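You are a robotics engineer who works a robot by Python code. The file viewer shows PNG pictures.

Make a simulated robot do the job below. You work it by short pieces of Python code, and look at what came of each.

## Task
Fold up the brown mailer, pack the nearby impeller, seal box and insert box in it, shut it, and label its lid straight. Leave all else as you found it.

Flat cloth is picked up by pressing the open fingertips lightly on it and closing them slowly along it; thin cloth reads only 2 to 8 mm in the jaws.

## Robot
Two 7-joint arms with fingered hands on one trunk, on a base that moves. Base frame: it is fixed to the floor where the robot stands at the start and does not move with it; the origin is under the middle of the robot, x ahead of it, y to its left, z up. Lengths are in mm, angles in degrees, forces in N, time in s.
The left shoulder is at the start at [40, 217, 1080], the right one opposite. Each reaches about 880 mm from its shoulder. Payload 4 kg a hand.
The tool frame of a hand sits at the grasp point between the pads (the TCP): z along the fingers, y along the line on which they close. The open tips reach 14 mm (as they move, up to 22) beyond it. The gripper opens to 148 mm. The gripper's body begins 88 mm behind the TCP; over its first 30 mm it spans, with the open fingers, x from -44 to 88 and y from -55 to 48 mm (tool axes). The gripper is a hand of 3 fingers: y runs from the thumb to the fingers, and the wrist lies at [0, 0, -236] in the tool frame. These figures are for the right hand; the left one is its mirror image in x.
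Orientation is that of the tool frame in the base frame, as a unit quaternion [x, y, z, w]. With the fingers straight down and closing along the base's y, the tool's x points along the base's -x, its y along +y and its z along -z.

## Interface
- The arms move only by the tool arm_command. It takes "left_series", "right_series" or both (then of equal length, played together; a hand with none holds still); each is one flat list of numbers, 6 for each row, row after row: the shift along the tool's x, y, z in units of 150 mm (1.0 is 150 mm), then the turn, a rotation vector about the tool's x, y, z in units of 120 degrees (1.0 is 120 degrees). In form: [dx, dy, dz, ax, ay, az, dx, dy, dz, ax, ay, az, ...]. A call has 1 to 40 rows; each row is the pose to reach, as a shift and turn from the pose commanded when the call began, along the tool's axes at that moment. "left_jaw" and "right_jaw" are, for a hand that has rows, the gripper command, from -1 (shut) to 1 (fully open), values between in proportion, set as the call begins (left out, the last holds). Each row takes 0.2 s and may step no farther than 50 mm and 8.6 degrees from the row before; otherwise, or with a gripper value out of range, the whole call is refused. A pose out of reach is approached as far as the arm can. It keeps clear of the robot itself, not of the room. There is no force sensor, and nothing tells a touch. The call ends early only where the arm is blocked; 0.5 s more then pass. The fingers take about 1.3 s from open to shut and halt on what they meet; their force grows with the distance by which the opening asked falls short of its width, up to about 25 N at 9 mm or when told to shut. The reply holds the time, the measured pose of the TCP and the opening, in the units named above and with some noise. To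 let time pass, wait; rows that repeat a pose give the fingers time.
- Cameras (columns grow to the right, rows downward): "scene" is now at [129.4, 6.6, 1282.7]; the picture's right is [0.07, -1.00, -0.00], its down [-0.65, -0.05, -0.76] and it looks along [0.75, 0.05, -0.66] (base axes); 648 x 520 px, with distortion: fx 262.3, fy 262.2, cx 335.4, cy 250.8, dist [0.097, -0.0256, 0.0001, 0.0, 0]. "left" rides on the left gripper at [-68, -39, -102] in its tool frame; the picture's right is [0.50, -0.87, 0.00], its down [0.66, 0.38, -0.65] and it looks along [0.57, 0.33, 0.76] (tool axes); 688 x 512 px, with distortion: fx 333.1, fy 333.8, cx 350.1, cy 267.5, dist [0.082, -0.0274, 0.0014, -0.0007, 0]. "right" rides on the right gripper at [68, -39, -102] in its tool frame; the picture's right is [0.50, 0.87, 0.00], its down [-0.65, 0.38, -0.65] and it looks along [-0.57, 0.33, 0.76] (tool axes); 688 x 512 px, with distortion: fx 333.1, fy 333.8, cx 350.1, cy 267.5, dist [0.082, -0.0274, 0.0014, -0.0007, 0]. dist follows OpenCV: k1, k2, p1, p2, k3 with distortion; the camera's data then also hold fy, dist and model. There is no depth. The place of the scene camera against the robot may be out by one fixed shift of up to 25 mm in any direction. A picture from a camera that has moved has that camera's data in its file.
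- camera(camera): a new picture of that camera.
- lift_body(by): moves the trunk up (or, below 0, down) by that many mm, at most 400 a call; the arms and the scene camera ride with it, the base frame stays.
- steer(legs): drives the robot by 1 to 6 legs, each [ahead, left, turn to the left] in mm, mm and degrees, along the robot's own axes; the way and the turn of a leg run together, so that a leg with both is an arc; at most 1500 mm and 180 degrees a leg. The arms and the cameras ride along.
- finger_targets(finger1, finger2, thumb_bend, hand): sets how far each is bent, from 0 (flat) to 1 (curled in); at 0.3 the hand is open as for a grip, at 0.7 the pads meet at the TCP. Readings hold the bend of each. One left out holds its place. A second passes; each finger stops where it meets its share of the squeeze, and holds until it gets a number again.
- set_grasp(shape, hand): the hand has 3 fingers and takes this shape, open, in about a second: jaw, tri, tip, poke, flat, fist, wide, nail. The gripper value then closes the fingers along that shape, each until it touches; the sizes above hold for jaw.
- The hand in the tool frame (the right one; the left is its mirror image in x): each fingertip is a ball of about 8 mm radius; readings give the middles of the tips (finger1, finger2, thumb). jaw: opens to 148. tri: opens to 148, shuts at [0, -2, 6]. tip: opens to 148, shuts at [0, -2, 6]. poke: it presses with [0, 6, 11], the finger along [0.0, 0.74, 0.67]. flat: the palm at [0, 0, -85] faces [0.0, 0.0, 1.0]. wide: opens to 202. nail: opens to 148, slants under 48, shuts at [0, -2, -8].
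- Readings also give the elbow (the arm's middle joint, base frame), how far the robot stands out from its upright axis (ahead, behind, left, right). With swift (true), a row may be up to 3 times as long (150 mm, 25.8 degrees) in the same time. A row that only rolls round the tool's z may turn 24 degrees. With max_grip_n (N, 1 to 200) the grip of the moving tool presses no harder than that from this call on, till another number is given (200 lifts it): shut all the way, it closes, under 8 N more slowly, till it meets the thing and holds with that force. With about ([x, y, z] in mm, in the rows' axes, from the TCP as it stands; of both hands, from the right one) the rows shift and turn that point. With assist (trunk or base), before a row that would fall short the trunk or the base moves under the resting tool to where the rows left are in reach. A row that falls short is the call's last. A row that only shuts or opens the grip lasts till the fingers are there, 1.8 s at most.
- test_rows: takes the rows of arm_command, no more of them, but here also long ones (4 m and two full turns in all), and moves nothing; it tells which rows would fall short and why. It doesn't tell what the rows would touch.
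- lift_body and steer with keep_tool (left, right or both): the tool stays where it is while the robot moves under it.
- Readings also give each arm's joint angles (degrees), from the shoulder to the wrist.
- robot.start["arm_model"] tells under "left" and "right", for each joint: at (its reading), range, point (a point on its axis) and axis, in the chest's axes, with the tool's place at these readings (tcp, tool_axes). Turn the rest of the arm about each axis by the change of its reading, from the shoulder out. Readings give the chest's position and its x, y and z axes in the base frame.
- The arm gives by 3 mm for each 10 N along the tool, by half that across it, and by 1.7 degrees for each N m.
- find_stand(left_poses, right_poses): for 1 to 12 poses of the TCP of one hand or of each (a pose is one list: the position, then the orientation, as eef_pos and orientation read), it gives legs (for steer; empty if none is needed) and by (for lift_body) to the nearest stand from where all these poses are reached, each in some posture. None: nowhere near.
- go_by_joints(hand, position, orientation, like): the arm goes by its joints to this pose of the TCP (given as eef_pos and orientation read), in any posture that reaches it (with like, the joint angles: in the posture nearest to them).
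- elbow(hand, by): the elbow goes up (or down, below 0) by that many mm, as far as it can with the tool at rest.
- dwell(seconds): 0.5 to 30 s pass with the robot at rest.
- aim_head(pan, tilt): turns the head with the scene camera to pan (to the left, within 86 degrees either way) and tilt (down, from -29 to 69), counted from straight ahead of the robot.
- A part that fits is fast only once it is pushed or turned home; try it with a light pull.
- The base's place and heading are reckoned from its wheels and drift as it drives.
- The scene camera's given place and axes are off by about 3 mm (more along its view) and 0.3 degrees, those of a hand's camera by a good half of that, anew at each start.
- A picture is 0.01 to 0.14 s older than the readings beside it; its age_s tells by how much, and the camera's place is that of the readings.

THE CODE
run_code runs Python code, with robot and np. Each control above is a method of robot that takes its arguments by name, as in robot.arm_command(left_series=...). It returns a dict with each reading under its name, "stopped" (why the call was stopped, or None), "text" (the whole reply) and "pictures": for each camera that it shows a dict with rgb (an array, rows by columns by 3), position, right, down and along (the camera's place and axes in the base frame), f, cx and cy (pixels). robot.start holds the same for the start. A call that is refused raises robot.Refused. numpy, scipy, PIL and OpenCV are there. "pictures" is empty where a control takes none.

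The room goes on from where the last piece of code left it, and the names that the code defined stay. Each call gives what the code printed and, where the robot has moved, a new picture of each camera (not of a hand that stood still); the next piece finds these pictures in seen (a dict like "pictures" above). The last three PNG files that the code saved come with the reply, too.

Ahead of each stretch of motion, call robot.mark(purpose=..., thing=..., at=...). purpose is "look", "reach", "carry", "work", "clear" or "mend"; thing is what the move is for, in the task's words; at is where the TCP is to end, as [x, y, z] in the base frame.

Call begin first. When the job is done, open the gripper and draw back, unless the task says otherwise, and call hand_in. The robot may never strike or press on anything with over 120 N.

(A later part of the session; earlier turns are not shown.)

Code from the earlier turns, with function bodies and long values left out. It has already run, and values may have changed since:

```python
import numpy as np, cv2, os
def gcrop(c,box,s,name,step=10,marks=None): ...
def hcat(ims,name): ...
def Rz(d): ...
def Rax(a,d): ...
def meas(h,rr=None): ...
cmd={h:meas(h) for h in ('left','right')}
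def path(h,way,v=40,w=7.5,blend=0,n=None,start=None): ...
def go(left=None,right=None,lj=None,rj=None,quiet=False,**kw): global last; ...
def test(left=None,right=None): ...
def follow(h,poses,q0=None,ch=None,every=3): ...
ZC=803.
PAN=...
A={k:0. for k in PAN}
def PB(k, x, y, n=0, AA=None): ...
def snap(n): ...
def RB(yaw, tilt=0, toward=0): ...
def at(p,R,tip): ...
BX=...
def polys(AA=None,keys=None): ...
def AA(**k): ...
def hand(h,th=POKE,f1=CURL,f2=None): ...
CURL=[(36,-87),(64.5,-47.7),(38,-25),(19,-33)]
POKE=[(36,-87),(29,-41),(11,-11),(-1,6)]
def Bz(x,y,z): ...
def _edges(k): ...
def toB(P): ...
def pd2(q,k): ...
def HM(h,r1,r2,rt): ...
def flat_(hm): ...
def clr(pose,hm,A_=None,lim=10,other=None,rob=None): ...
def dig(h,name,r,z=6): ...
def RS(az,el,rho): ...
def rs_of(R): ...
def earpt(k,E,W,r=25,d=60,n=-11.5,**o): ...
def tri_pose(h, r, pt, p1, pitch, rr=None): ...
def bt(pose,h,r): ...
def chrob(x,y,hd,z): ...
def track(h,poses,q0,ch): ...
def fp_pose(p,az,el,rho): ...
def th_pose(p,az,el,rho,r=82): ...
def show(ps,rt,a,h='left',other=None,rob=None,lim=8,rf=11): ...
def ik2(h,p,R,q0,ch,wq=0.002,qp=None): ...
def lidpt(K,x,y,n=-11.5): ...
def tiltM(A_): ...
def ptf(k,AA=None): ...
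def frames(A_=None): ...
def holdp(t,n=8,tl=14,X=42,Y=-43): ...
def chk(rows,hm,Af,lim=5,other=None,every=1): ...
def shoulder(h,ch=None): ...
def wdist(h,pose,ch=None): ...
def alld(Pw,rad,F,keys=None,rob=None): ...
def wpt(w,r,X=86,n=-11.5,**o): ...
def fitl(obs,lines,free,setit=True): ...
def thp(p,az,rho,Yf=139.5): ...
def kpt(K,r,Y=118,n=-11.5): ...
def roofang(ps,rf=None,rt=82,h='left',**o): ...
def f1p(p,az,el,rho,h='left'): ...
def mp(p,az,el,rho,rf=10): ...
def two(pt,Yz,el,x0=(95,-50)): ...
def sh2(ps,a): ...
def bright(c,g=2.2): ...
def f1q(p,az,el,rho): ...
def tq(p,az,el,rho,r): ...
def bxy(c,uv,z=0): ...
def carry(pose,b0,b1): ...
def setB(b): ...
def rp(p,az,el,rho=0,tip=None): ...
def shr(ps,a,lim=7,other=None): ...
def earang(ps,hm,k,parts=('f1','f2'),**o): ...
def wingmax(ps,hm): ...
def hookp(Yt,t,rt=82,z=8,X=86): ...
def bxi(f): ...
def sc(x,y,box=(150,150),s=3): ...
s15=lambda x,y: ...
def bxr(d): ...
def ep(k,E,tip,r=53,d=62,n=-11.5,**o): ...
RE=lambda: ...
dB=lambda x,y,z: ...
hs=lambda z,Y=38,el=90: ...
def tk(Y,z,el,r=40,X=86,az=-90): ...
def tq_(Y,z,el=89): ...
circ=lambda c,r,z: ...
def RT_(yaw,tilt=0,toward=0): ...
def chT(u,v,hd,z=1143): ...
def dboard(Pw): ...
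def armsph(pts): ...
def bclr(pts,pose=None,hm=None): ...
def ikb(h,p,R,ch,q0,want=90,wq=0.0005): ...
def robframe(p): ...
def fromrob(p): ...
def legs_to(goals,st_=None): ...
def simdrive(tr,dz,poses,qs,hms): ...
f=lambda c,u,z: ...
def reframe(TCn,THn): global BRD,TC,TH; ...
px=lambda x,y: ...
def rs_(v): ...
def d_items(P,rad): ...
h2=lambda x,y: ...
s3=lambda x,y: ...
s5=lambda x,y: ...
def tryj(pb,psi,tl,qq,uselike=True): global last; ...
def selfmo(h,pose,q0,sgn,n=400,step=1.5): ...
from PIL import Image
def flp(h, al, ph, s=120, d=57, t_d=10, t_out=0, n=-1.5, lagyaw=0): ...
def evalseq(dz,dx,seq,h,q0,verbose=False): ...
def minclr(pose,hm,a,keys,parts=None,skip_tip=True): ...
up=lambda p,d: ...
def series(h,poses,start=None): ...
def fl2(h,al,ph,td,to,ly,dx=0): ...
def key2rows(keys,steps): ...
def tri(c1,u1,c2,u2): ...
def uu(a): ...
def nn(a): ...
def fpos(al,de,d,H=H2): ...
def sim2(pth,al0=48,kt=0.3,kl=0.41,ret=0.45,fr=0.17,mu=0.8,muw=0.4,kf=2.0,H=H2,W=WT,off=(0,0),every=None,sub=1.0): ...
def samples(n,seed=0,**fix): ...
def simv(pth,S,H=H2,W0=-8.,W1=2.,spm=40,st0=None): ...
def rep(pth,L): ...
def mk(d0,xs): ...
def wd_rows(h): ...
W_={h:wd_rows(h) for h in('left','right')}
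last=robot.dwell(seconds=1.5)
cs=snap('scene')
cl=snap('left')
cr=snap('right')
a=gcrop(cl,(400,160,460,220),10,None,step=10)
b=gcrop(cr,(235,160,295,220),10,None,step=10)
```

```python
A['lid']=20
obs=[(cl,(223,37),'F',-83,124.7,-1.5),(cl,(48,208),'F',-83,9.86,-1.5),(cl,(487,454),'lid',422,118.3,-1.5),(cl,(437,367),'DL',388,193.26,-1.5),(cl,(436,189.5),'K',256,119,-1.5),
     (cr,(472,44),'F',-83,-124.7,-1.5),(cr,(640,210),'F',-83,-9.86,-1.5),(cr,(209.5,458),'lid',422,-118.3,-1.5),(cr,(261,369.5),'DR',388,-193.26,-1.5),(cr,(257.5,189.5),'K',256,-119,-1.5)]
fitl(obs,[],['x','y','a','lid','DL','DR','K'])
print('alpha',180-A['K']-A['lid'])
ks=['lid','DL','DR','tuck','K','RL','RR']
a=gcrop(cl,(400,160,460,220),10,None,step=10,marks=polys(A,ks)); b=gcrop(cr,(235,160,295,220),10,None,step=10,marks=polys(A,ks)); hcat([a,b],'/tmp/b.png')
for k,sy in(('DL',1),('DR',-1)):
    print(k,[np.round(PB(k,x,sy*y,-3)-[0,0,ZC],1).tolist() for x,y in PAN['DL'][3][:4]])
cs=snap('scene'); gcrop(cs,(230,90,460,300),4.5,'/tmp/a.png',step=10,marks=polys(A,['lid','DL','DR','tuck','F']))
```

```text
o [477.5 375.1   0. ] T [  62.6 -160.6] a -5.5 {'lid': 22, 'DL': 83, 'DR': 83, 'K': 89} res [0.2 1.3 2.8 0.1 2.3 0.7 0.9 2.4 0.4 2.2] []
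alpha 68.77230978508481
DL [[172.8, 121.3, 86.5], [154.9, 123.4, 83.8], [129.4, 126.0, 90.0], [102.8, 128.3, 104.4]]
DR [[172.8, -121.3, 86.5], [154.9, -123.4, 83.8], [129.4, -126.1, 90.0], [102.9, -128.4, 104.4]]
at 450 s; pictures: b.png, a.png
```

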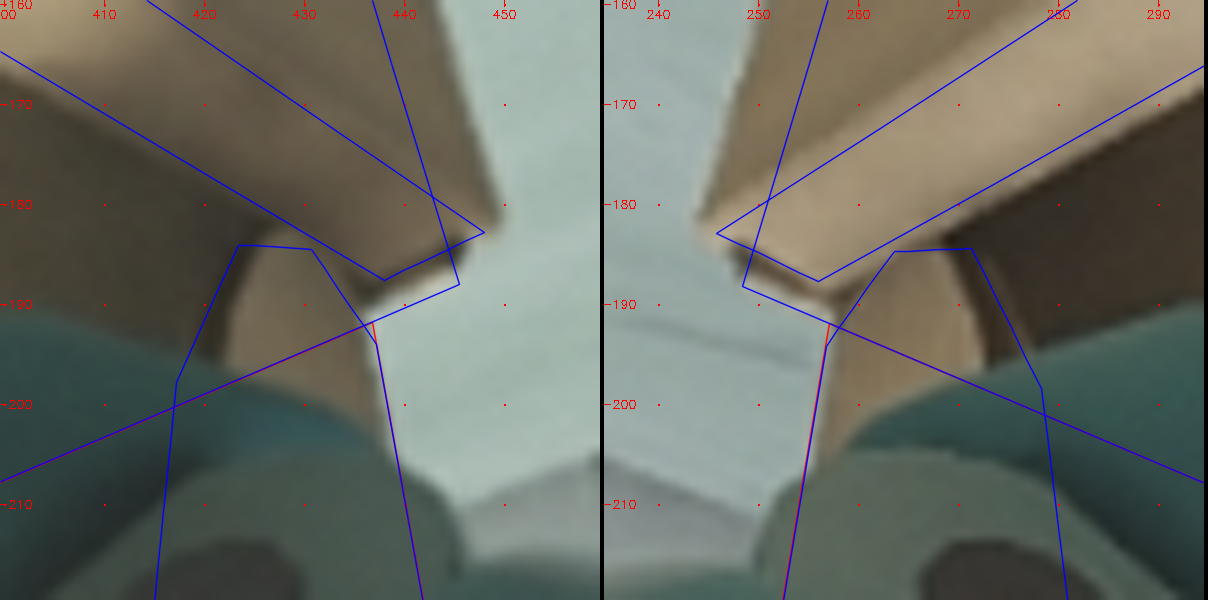

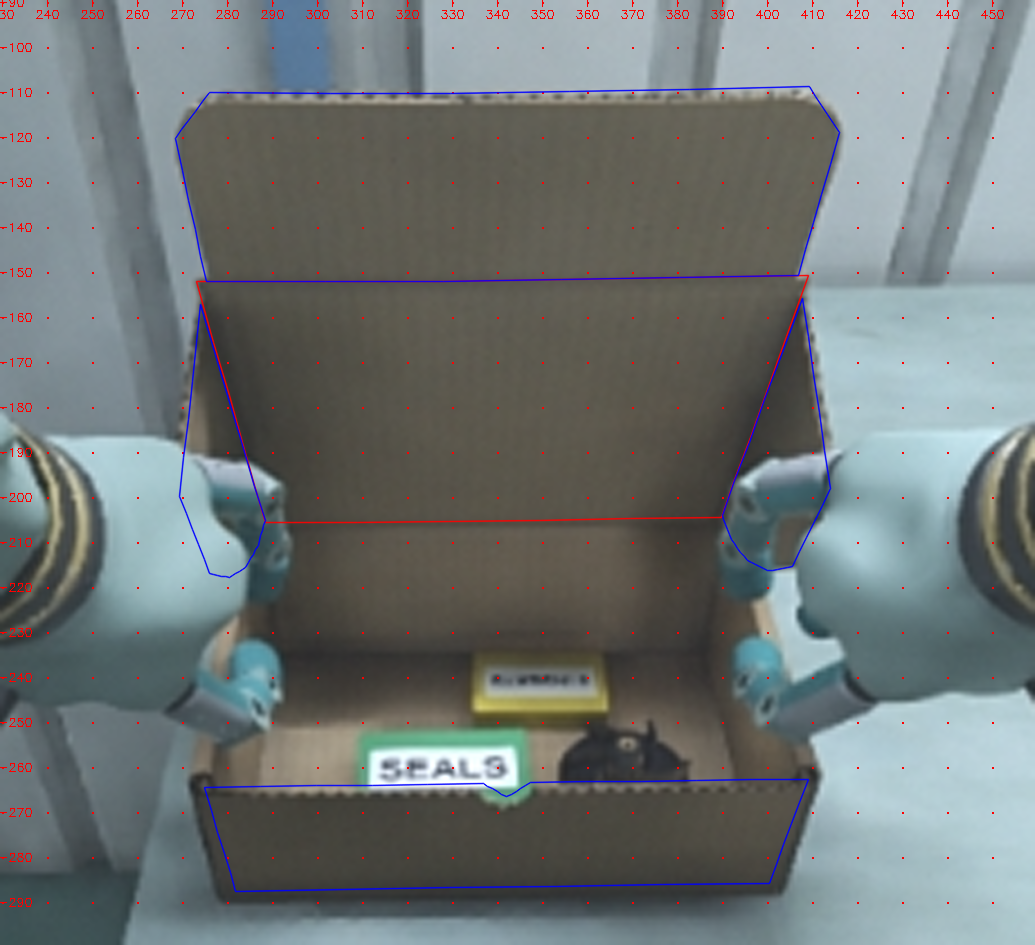

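```python
HPK=hand('right',POKE,CURL); H82L=HM('left',82,82,82)
def Rr(lf,lr=0,psi=0):   # right poke: lean forward lf, lean right lr
    return Rax(Rz(BX['a'])@[0,1,0],-lf)@Rax(Rz(BX['a'])@[1,0,0],lr)@RB(psi)
PT=np.array([0,1,6.])
def pk(x,z,lf,lr=0,y=-10,psi=0): return at(Bz(x,y,z),Rr(lf,lr,psi),PT)
print('wrist check',toB(pk(0,0,30,20)[0]-236*pk(0,0,30,20)[1][:,2]))
HH=np.array([173.,84.5])
def out_rows(h):
    sy=1 if h=='left' else -1; p,R=cmd[h]
    R3=RB(150,28,130) if h=='left' else Rr(22,22,5)
    r0=[(p+dB(-12,4*sy,6),R),(p+dB(-22,22*sy,14),Rax(Rz(BX['a'])@[0,1,0],3)@R)]
    return r0+path(h,[(p+dB(-18,60*sy,30),Rax(Rz(BX['a'])@[0,1,0],8)@R),(p+dB(5,100*sy,65),R3)],start=r0[-1],v=30)
W_={h:out_rows(h) for h in('left','right')}
print([len(v) for v in W_.values()],[np.round(toB(v[-1][0])) for v in W_.values()])
for h in W_: print(h); chk([cmd[h]]+W_[h],HM(h,18,18,18),A,lim=12)
f0=fpos(69,0,62,HH); print(f0)
hov=pk(f0[0]+9,f0[1]+4,5,18)
PR=path('right',[pk(105,270,12,22,y=-205),pk(125,305,6,20,y=-150),hov],start=W_['right'][-1],v=36,blend=50)
RS_=RB(90,20,180)
def stop(xb,zb,y0=20,R=RS_): return at(Bz(xb,y0,zb),R,[0,41,6])
wait=stop(235,110,y0=150,R=RB(95,14,130))
PLw=path('left',[(Bz(150,275,190),RB(125,20,120)),wait],start=W_['left'][-1],v=36,blend=60)
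print(len(PR),len(PLw),toB(wait[0]))
print('R'); chk([W_['right'][-1]]+PR,HPK,A,lim=12); print('L'); chk(PLw,H82L,A,lim=15)
n=max(len(W_['left']),len(W_['right'])); pad=lambda v,n:v+[v[-1]]*(n-len(v))
t=test(left=pad(W_['left'],n)+PLw,right=pad(W_['right'],n)+PR)
follow('right',W_['right']+PR,every=3); follow('left',W_['left']+PLw,every=3)
```

```text
wrist check [-113.5  -93.7  196.6]
[7, 6] [array([ 48., 215., 196.]), array([  51., -213.,  196.])]
left
right
[102.  301.5]
9 9 [274.5 155.2 121.5]
R
  9 thumb11-tuck 11
L
left hand would fall short: row 16 (row 16: joint 4 at its end (1 is at the shoulder); short by 13.0 mm and 2.0 degrees; no clear posture reaches the last pose from here; it does with the base 100.0 mm ahead and 0.0 to the left; it does with the tool turned by [0.0, -15.0, 3.0] degrees about the base axes; with assist the robot looks for a place from which the rows are in reach)
left fingertips at the last pose, as now bent (base frame): [[757.0, 518.0, 913.0], [756.0, 488.0, 919.0], [783.0, 503.0, 920.0]]
right fingertips at the last pose, as now bent (base frame): [[571.0, 363.0, 1109.0], [601.0, 360.0, 1111.0], [584.0, 336.0, 1101.0]]
0 [500.4 255.6 940.3] q [  98.   47.  -88.  135. -148.   91.  144.] e 0 0 elb [ 275.  -52. 1101.] wr [ 345.  218. 1114.]
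3 [491.7 194.5 969.3] q [ 102.   56.  -84.  126. -125.   89.  127.] e 0 0 elb [ 225.  -86. 1114.] wr [ 368.  149. 1164.]
6 [ 526.2  158.3 1026.4] q [ 107.   53.  -83.   99. -103.   96.  102.] e 0 0 elb [ 235.  -75. 1138.] wr [ 449.   78. 1234.]
9 [ 575.8  191.8 1098.5] q [ 116.   34.  -90.   67. -100.  114.   88.] e 0 0 elb [ 300.   12. 1204.] wr [ 535.  112. 1316.]
12 [ 586.5  286.4 1113.6] q [ 118.   21.  -90.   60. -100.  116.   94.] e 0 0 elb [ 334.   86. 1226.] wr [ 558.  212. 1336.]
14 [ 586.3  351.7 1113.9] q [ 118.   13.  -89.   57. -100.  115.  100.] e 0 0 elb [ 349.  133. 1230.] wr [ 560.  281. 1337.]
0 [520.4 490.8 940.3] q [  86.   39.  -73.  136. -161.  114.  137.] e 0 0 elb [ 412.  823. 1051.] wr [ 374.  554. 1114.]
3 [523.7 552.6 969.4] q [  88.   49.  -64.  129. -139.  110.  122.] e 0 0 elb [ 377.  878. 1066.] wr [ 410.  619. 1165.]
6 [546.6 584.7 999.3] q [  92.   52.  -63.  110. -118.  107.   87.] e 0 0 elb [ 363.  894. 1082.] wr [ 484.  676. 1207.]
9 [632.5 618.1 992. ] q [  98.   45.  -75.   81. -116.  110.   44.] e 0 0 elb [ 389.  857. 1109.] wr [ 593.  696. 1211.]
12 [705.3 573.7 961.3] q [  99.   28.  -83.   55. -116.  108.   15.] e 0 0 elb [ 433.  759. 1119.] wr [ 674.  635. 1187.]
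15 [765.7 503.1 924.5] q [  95.    9.  -74.   27. -130.  106.  -10.] e 13 2 elb [ 451.  638. 1100.] wr [ 713.  553. 1150.]
at 450 s; pictures: scene
```

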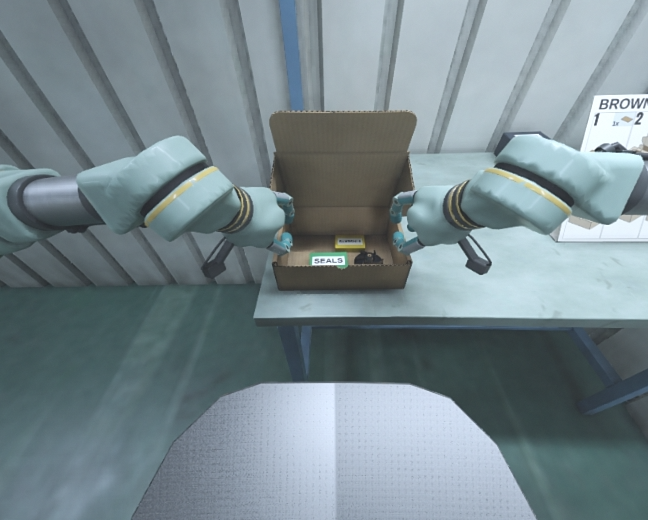

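```python
wait=stop(200,92,y0=232)
PLw=path('left',[(Bz(140,255,170),RB(120,22,140)),wait],start=W_['left'][-1],v=30,blend=60)
chk(PLw,H82L,A,lim=15)
t=test(left=pad(W_['left'],n)+PLw,right=pad(W_['right'],n)+PR)
if 'every row' in t['text']:
    robot.mark(purpose='clear',thing="mailer lid's dust flaps",at=W_['right'][-1][0].tolist())
    go(left=W_['left'],right=W_['right'],quiet=True)
    robot.mark(purpose='reach',thing="mailer lid's tuck flap",at=hov[0].tolist())
    last=robot.set_grasp(shape='poke',hand='right')
    go(left=PLw,right=PR,lj=1)
    print(last['right_fingertips'],last['left_fingertips'])
    cs=snap('scene'); gcrop(cs,(230,70,460,300),4.5,'/tmp/a.png',step=10,marks=polys(A,['lid','DL','DR','tuck','F']))
```

```text
every row is in reach
left fingertips at the last pose, as now bent (base frame): [[729.0, 600.0, 904.0], [726.0, 569.0, 905.0], [753.0, 582.0, 914.0]]
right fingertips at the last pose, as now bent (base frame): [[571.0, 363.0, 1109.0], [601.0, 360.0, 1111.0], [584.0, 336.0, 1101.0]]
left pos [734.2 584.3 914.5] err [-1.1  1.1 -0.2] rot err 0.4 w 146.7 q [  97.4   29.8  -89.5   68.5 -128.4   96.9   11.4] elb [ 433.4  769.  1106.4]
    tips [[705.0, 658.4, 895.2], [691.3, 516.5, 894.6], [813.2, 577.4, 937.3]] bend [0.3, 0.3, 0.31]
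right pos [ 583.8  352.3 1112.7] err [-2.5  0.6 -1.2] rot err 0.2 w 0.0 q [ 117.3   14.5  -86.7   61.1 -101.   114.8  102.7] elb [ 346.2  122.8 1232.4]
    tips [[565.1, 353.0, 1144.4], [597.5, 349.5, 1146.8], [584.1, 353.7, 1107.2]] bend [0.78, 0.78, 0.9]
clock 455.6 stopped None chest [28.3, 441.0, 1063.1]
[[15.8, 9.3, -31.9], [-16.9, 8.8, -31.5], [0.3, -0.4, 5.7]] [[-71.1, 40.4, 5.7], [71.5, 41.1, 6.0], [-0.4, -82.3, 6.1]]
at 456 s; pictures: scene, right, left, a.png
```

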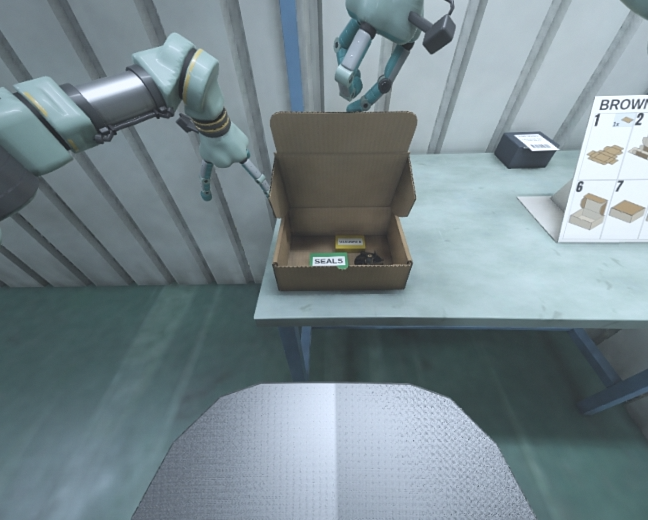

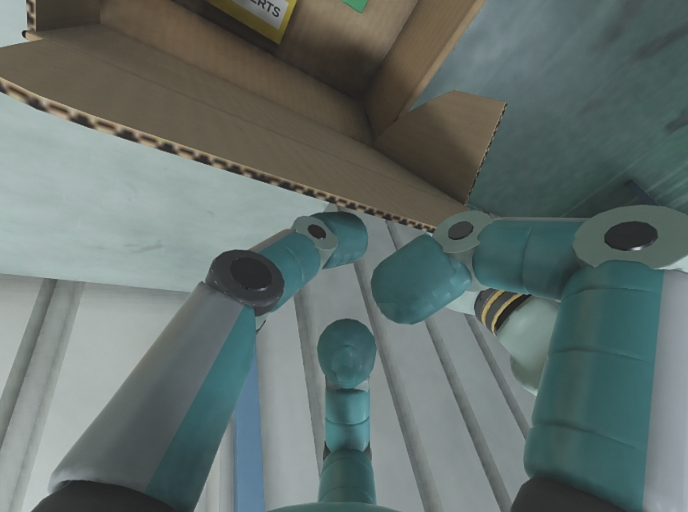

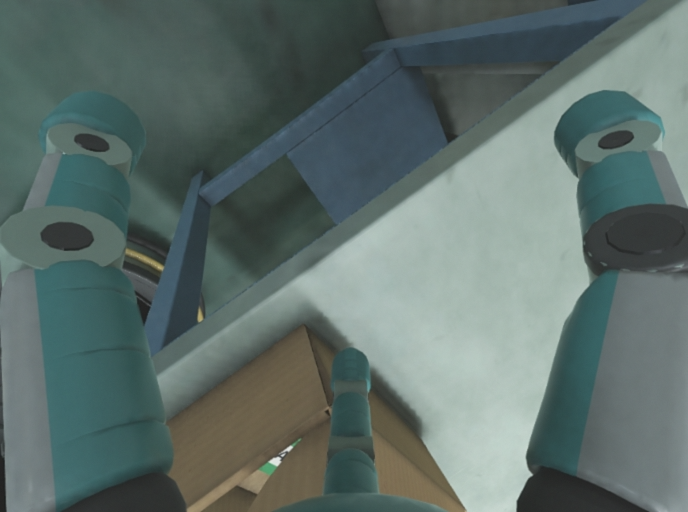

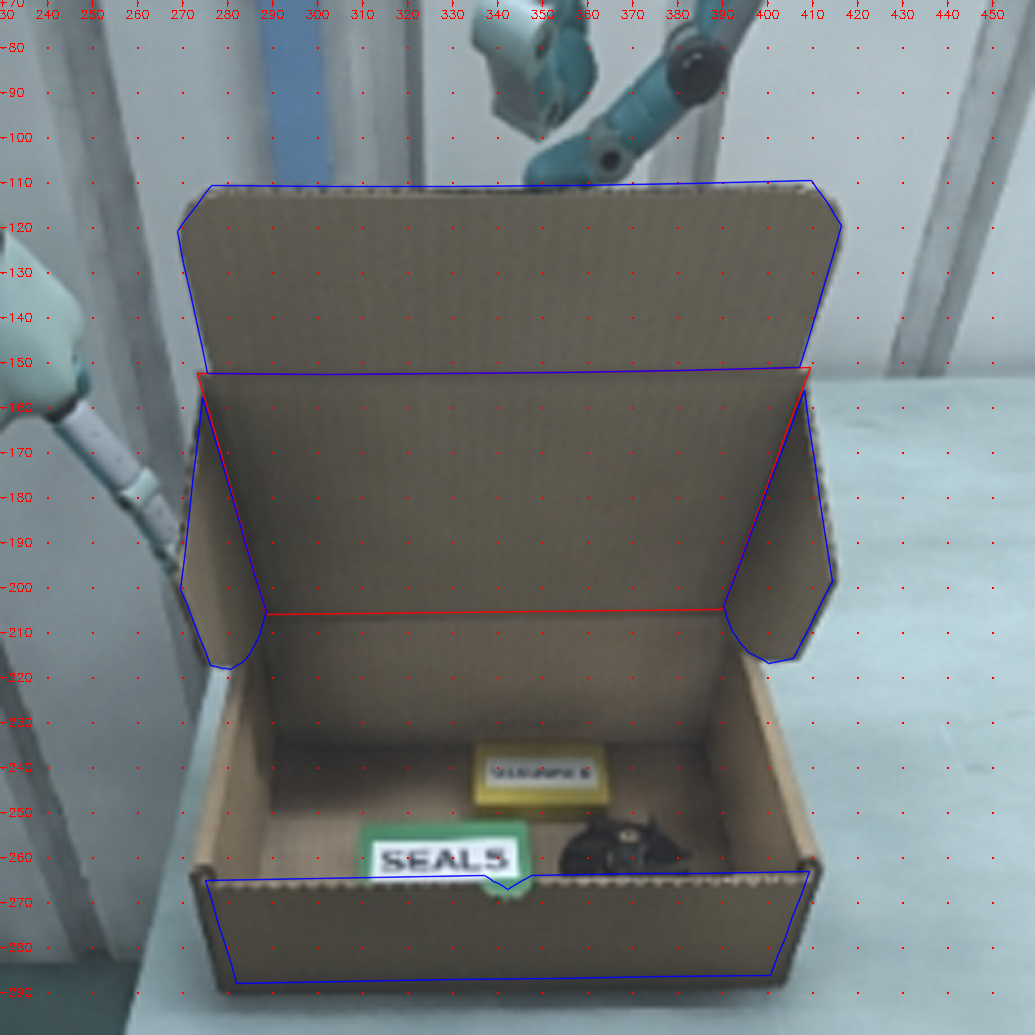

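```python
ks=[(69,0,5,18),(66,3,5,17),(62,6,5,16),(57,8,6,15),(51,10,7,14),(45,11,8,12),(40,12,10,11)]
rows=[pk(*fpos(a,d_,62,HH),lf,lr) for a,d_,lf,lr in ks]
for (a,d_,*_),p in zip(ks,rows): print(a,clr(p,HPK,AA(lid=180-A['K']-a,tuck=d_),lim=6))
robot.mark(purpose='work',thing='mailer lid',at=rows[-1][0].tolist())
go(right=rows)
a_=AA(lid=180-A['K']-40,tuck=12,DL=88,DR=88)
cs=snap('scene'); gcrop(cs,(230,100,460,310),4.5,'/tmp/a.png',step=10,marks=polys(a_,['lid','DL','DR','tuck','F']))
cl=snap('left'); gcrop(cl,(140,300,520,512),3,'/tmp/b.png',step=20,marks=polys(a_,['lid','DL','K','OL']))
```

```text
69 thumb11-tuck 0
66 thumb12-tuck 0
62 thumb12-tuck 0
57 thumb12-tuck 0
51 thumb12-tuck 0
45 thumb12-tuck 0
40 thumb12-tuck 0
right pos [ 469.8  363.  1039.2] err [-2.1 -0.5  0.1] rot err 0.4 w 0.0 q [ 113.4   24.2  -81.9  104.6 -107.1  107.2  137.6] elb [ 337.4   64.5 1204.4]
    tips [[447.7, 368.5, 1069.9], [481.1, 364.3, 1074.2], [470.7, 364.6, 1034.3]] bend [0.78, 0.78, 0.89]
clock 457.5 stopped None chest [27.8, 441.0, 1063.1]
at 458 s; pictures: scene, right, a.png, b.png
```

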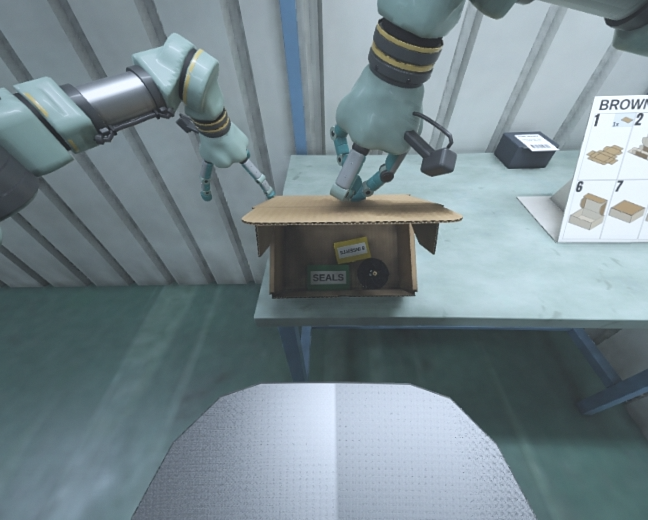

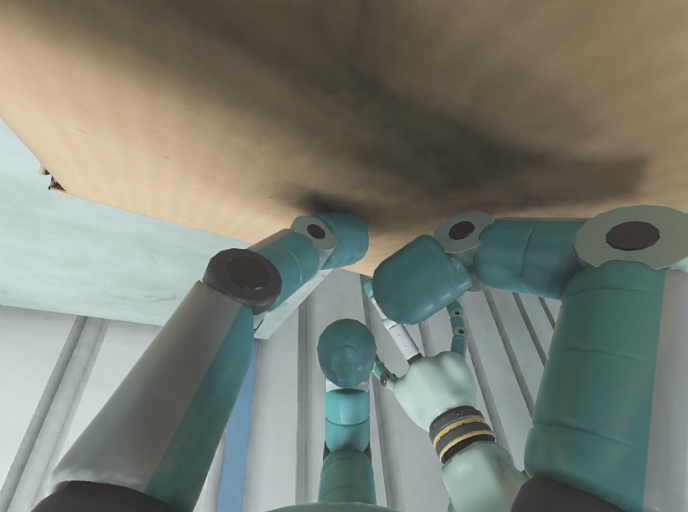

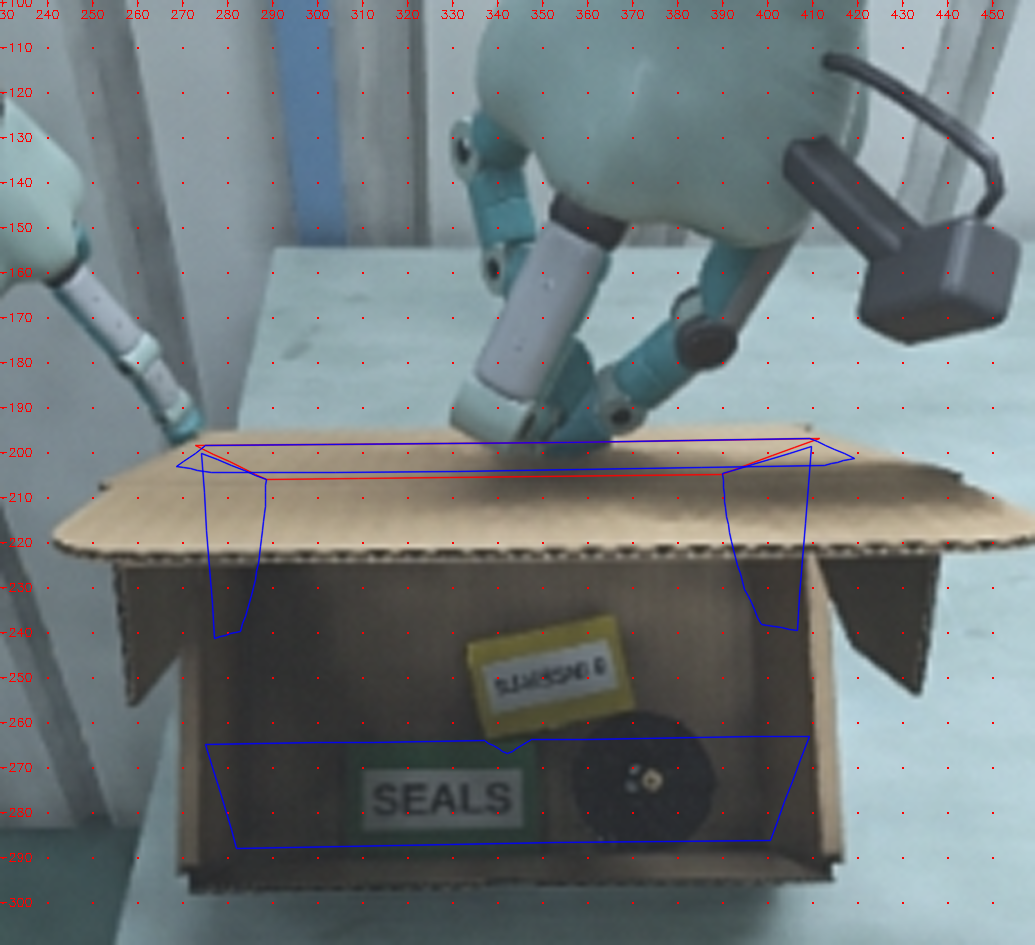

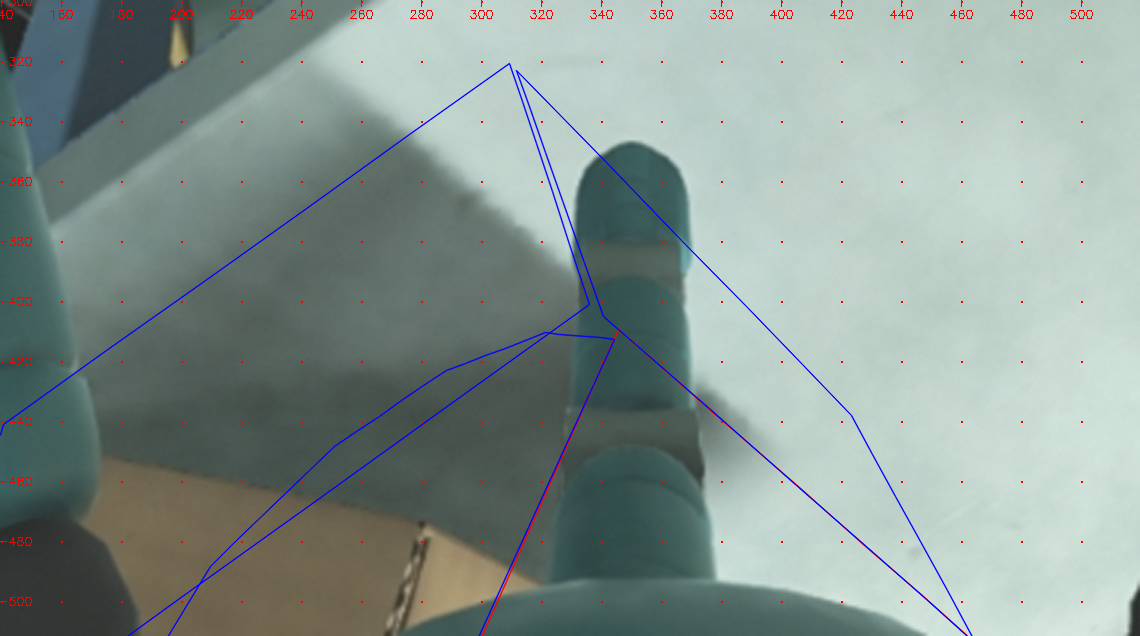

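```python
cs=snap('scene'); cr=snap('right'); cl=snap('left')
gcrop(cs,(230,180,480,310),6,'/tmp/a.png',step=10)
a=gcrop(cr,(0,120,120,230),6,None,step=10); b=gcrop(cr,(280,180,420,300),6,None,step=10); hcat([a,b],'/tmp/b.png')
Image.fromarray(cl['rgb']).save('/tmp/c.png')
```

```text
at 458 s; pictures: a.png, b.png, c.png
```

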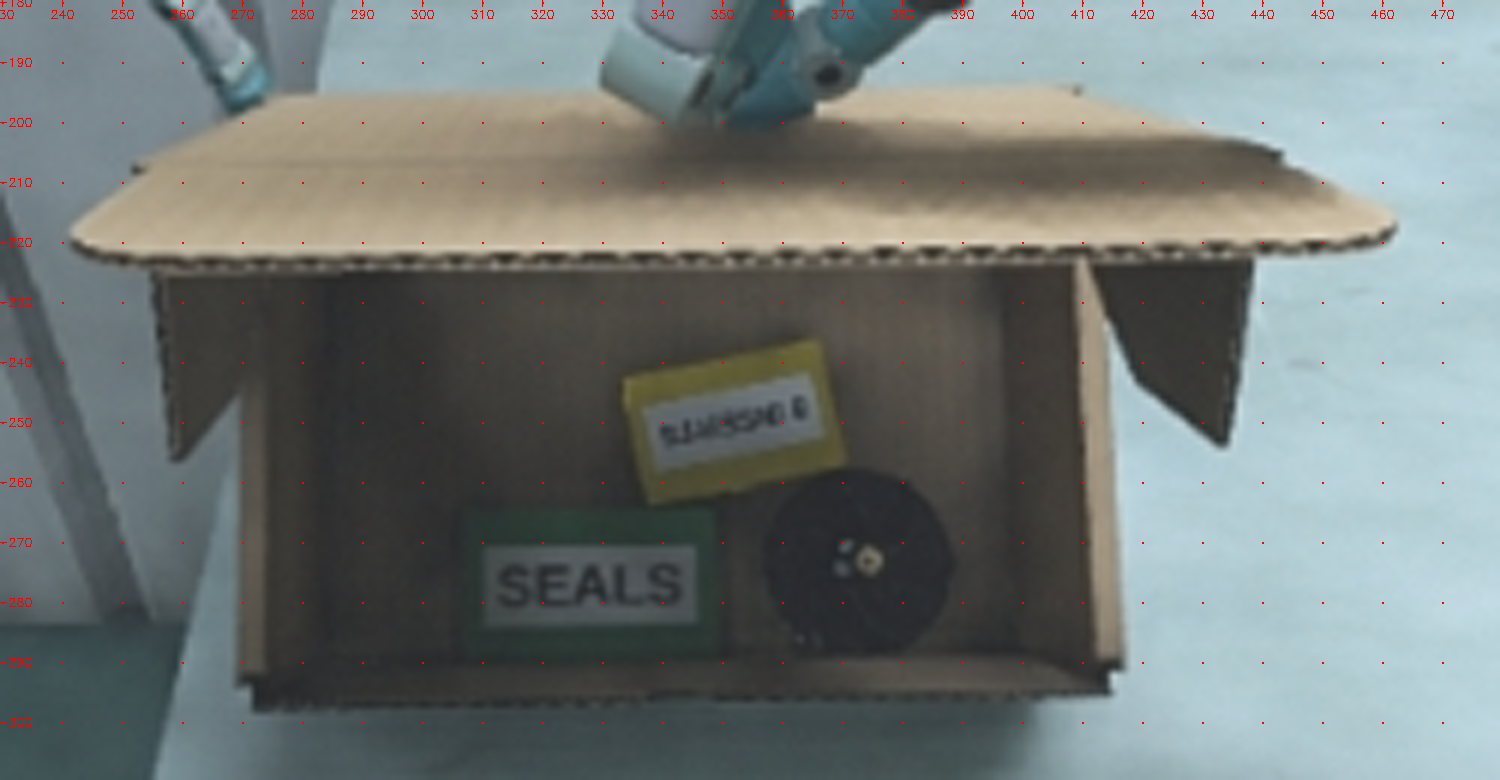

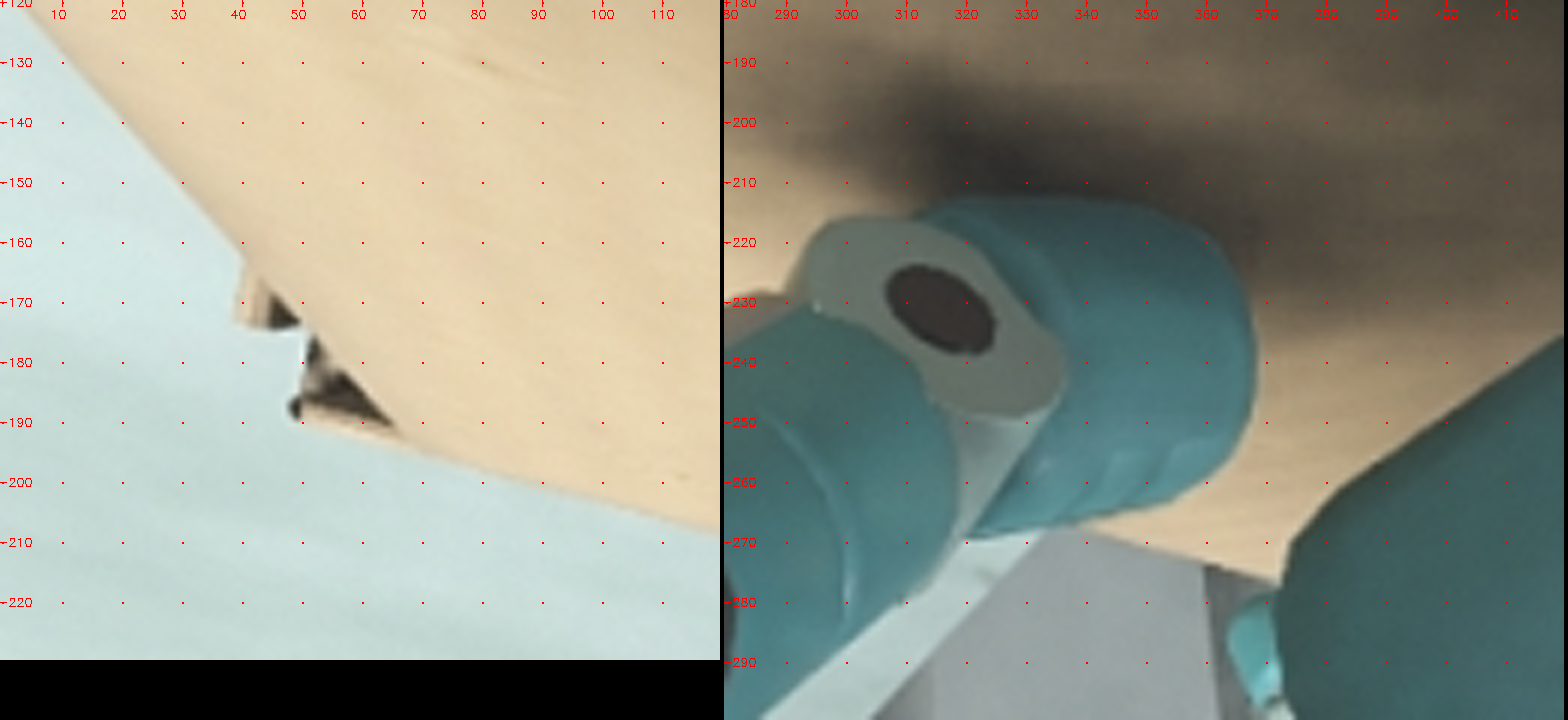

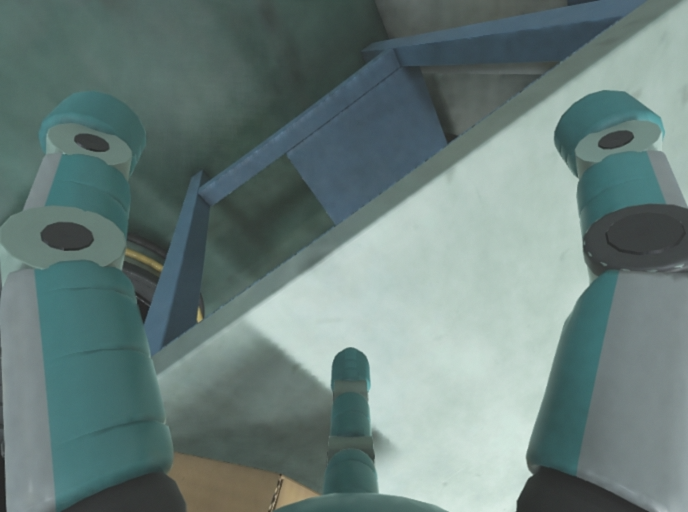

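```python
def tiltM(A_):
    t=A_.get('tilt',0); Q=Rax([0,1,0],t); h_=np.array([171.5 if t>0 else -2,0,-3.]); return Q,h_-Q@h_
Asave=dict(A); bsave=dict(o=BX['o'].copy(),a=BX['a'])
A.update(tilt=-40,tuck=5)
obs=[(cs,(252,207.5),'lid',422,118.3,-1.5),(cs,(443,206),'lid',422,-118.3,-1.5),(cs,(241.5,219),'tuck',485,111.4,-1.5),(cs,(462,218),'tuck',485,-111.4,-1.5),
     (cs,(272,297.5),'F',-83,124.7,-1.5),(cs,(414,294.5),'F',-83,-124.7,-1.5),(cs,(259,256.5),'DL',388,193.26,-1.5),(cs,(433.5,254),'DR',388,-193.26,-1.5),
     (cs,(409.5,194.5),'K',256,-124.7,-1.5),(cr,(49,188),'K',256,-124.7,-1.5),(cr,(371,277),'K',256,122,-3),(cl,(281,474),'base',171.5,130,-3),(cs,(282,289.5),'base',0,120,0),(cs,(399.5,288.5),'base',0,-120,0)]
fitl(obs,[],['x','y','a','tilt','lid','DL','DR','tuck'])
print('alpha rel',180-A['K']-A['lid'])
gcrop(cs,(230,180,480,310),6,'/tmp/a.png',step=10,marks=polys(A,['lid','DL','DR','tuck','F','base']))
p,R=meas('right'); ball=p+R@PT; R_,t_=ptf('lid',A); q=(toB(ball)-t_)@R_; print('ball',toB(ball),'on lid s,y,n',q[0]-256,q[1],q[2])
print(clr((p,R),HPK,A,lim=15))
for k,xy in(('K',(256,0)),('lid',(422,0)),('tuck',(502,0)),('F',(-83,0)),('base',(171.5,0))): print(k,np.round(PB(k,*xy)-[0,0,ZC],1))
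```

```text
o [469.6 372.1   0. ] T [  55.  -164.4] a -6.9 {'tilt': -33, 'lid': 30, 'DL': 82, 'DR': 83, 'tuck': 3} res [ 5.3  2.4  4.4  4.5  6.8  3.2  3.   1.8  2.8  5.  34.8 15.5  8.   6.1] []
alpha rel 61.52529413082775
ball [  2.2  -6.8 230.6] on lid s,y,n 113.36464533229463 -6.800525853351123 -12.11372112733875
thumb12-lid 1, f18-lid 6, f18-tuck 7
K [ 96.4   0.  166.3]
lid [-49.9   0.  244.8]
tuck [-122.3    0.   278.9]
F [-54.6   0.   64.8]
base [141.4   0.   94.8]
at 458 s; pictures: a.png
```

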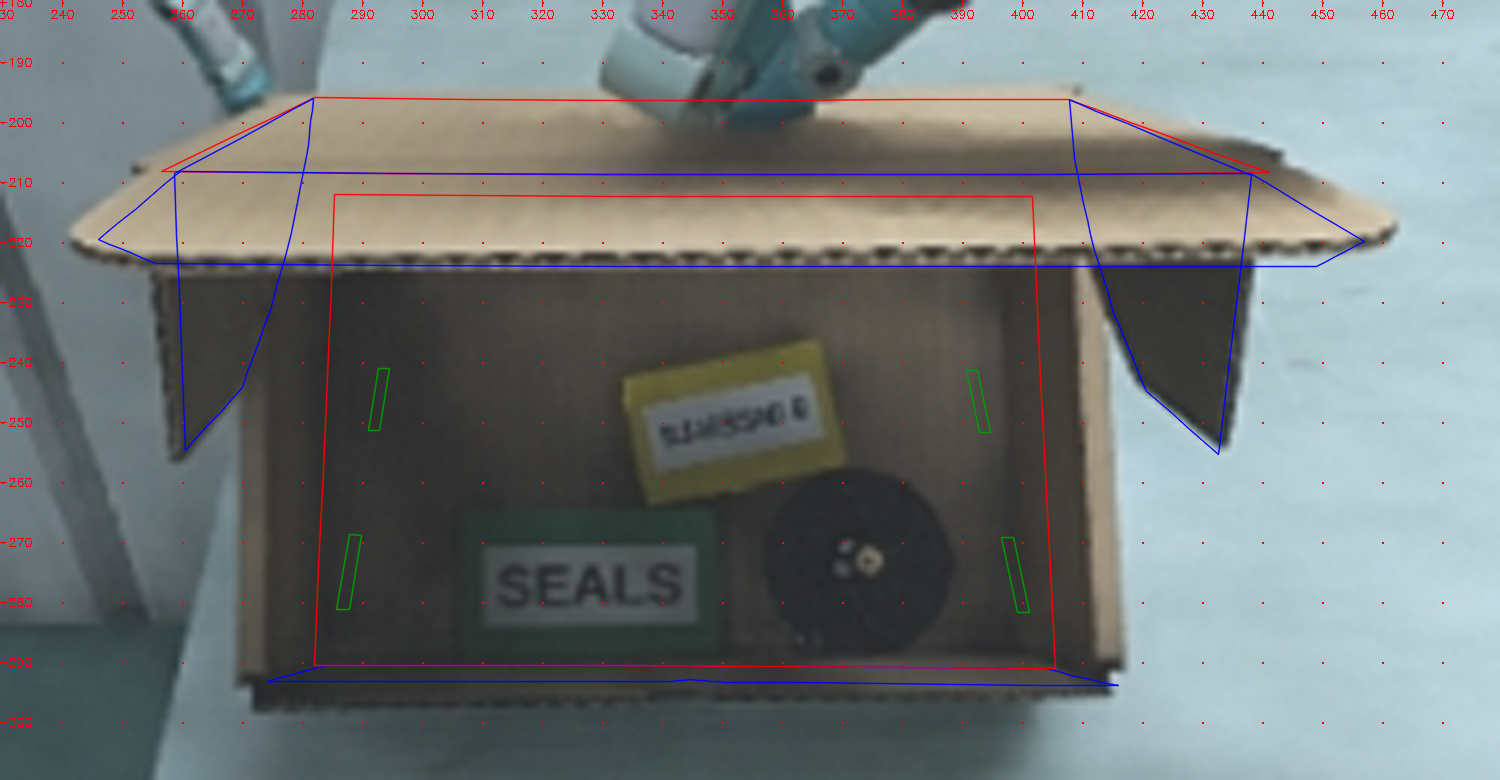

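```python
o2=[o for i,o in enumerate(obs) if i not in(10,11)]
fitl(o2,[],['x','y','a','tilt','lid','DL','DR','tuck'])
print('alpha rel',180-A['K']-A['lid'])
gcrop(cs,(230,180,480,310),6,'/tmp/a.png',step=10,marks=polys(A,['lid','DL','DR','tuck','F']))
gcrop(cl,(140,400,400,512),4,'/tmp/b.png',step=10,marks=polys(A,['K','OL']))
p,R=meas('right'); ball=p+R@PT; R_,t_=ptf('lid',A); q=(toB(ball)-t_)@R_; print('ball',toB(ball),'on lid s,y,n',q[0]-256,q[1],q[2])
print(clr((p,R),HPK,A,lim=15))
for k,xy in(('K',(256,0)),('lid',(422,0)),('tuck',(502,0)),('F',(-83,0)),('base',(171.5,0))): print(k,np.round(PB(k,*xy)-[0,0,ZC],1))
# centre of gravity
def cgbox(a):
    M=0;C=np.zeros(3)
    for k in PAN:
        P=np.array(PAN[k][3],float); x,y=P[:,0],P[:,1]; cr_=x*np.roll(y,-1)-np.roll(x,-1)*y; Ar=cr_.sum()/2; c=[((x+np.roll(x,-1))*cr_).sum()/6/Ar,((y+np.roll(y,-1))*cr_).sum()/6/Ar]
        m=abs(Ar)*0.55e-3; M+=m; C+=m*(PB(k,*c,0,a)-[0,0,ZC])
    return M,C/M
print(cgbox(A)); print('contents',[np.round(PB('base',x,0,z)-[0,0,ZC]) for x,z in((34,9),(26,6),(80,7))])
```

```text
o [474.3 375.1   0. ] T [  59.4 -160.9] a -5.6 {'tilt': -38, 'lid': 25, 'DL': 86, 'DR': 84, 'tuck': 4} res [0.8 1.4 1.2 1.9 1.7 0.8 1.  1.  1.5 2.  4.5 1. ] []
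alpha rel 65.89274565244553
ball [ -2.3 -10.4 230.6] on lid s,y,n 102.85338304881105 -10.37302785360609 -9.80811393956091
thumb12-lid -1, f18-lid 4, f16-tuck 7
K [ 83.5   0.  173.2]
lid [-62.6   0.  251.9]
tuck [-135.3    0.   285.2]
F [-59.5   0.   60.7]
base [133.7   0.  105.2]
(np.float64(132.88697508239997), array([ 26.1,  -0. , 121.2]))
contents [array([19.,  0., 28.]), array([15.,  0., 21.]), array([57.,  0., 55.])]
at 458 s; pictures: a.png, b.png
```

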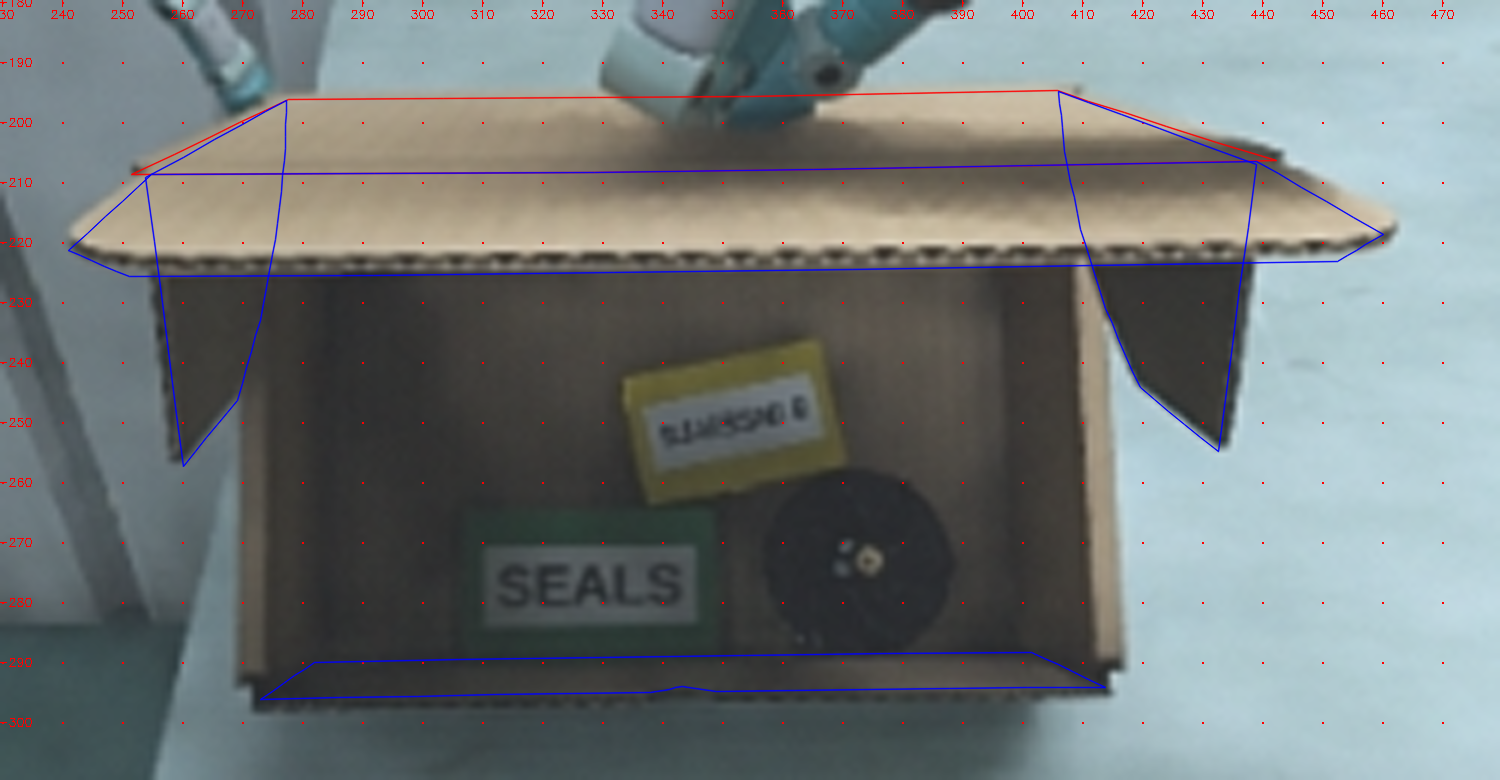

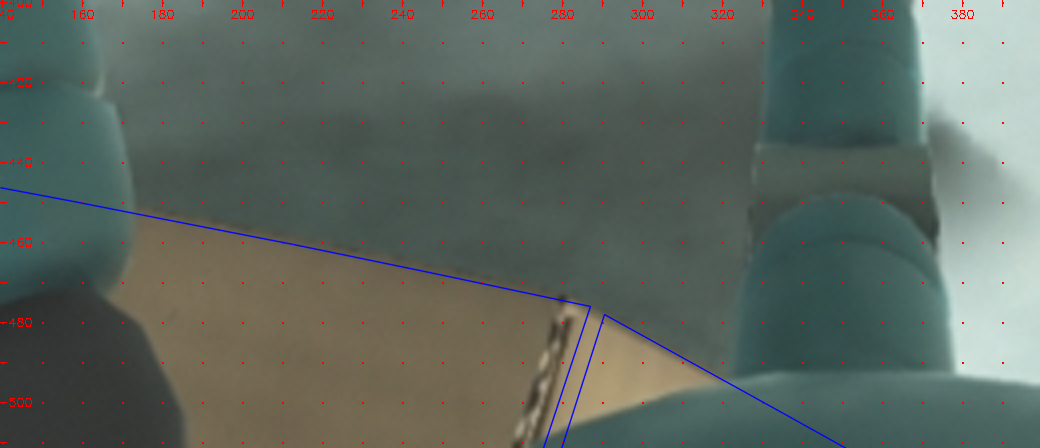

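```python
def tilt_for(pose,a):
    lo,hi=-45,0
    f=lambda t:min(minclr(pose,HPK,dict(a,tilt=t),['lid','tuck']).values())
    for t in np.arange(-42,0.01,0.25):
        if f(t)<-0.8: return t
    return 0
full=path('right',rows[-2::-1]+[hov],v=3,w=1)
a_=dict(A,lid=23,tuck=3)
tl=np.array([tilt_for(p,a_) for p in full]); print(np.round(tl[::3],1))
want=[-35,-31,-26.5,-22,-17.5,-13.5,-10,-7,-4.5,-2.7,-1.3,-0.3]
back=[full[int(np.argmax(tl>=w))] for w in want]+[hov]
print([np.round(toB(p[0]+p[1]@PT)[[0,2]]).tolist() for p in back])
```

```text
[-37.8 -33.8 -30.2 -27.2 -24.5 -22.2 -20.  -18.  -15.5 -13.2 -10.8  -8.2  -5.8   0.    0.    0. ]
[[6.0, 237.0], [14.0, 246.0], [22.0, 254.0], [36.0, 265.0], [50.0, 275.0], [63.0, 283.0], [73.0, 289.0], [84.0, 294.0], [89.0, 296.0], [89.0, 296.0], [92.0, 297.0], [95.0, 298.0], [114.0, 305.0]]
at 458 s; pictures: none, as the robot has not moved
```

```python
fx=np.array([toB(p[0]+p[1]@PT)[0] for p in full])
back=[full[int(np.argmin(abs(fx-x)))] for x in (4,12,22,34,47,60,72,82,90,97,102,106,110)]+[hov]
robot.mark(purpose='mend',thing='mailer',at=hov[0].tolist())
go(right=back)
A.update(Asave); A['tilt']=0
cs=snap('scene'); gcrop(cs,(230,70,460,300),4.5,'/tmp/a.png',step=10,marks=polys(A,['lid','DL','DR','tuck','F']))
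```

```text
right pos [ 585.6  351.9 1112.3] err [-0.7  0.2 -1.6] rot err 0.5 w 0.0 q [ 117.5   14.1  -87.5   60.3 -100.4  114.9  102.4] elb [ 350.5  122.6 1232.2]
    tips [[566.4, 352.4, 1145.3], [599.6, 349.2, 1146.2], [586.7, 353.6, 1106.2]] bend [0.78, 0.78, 0.9]
clock 461.2 stopped None chest [28.6, 441.2, 1063.1]
at 461 s; pictures: scene, right, a.png
```

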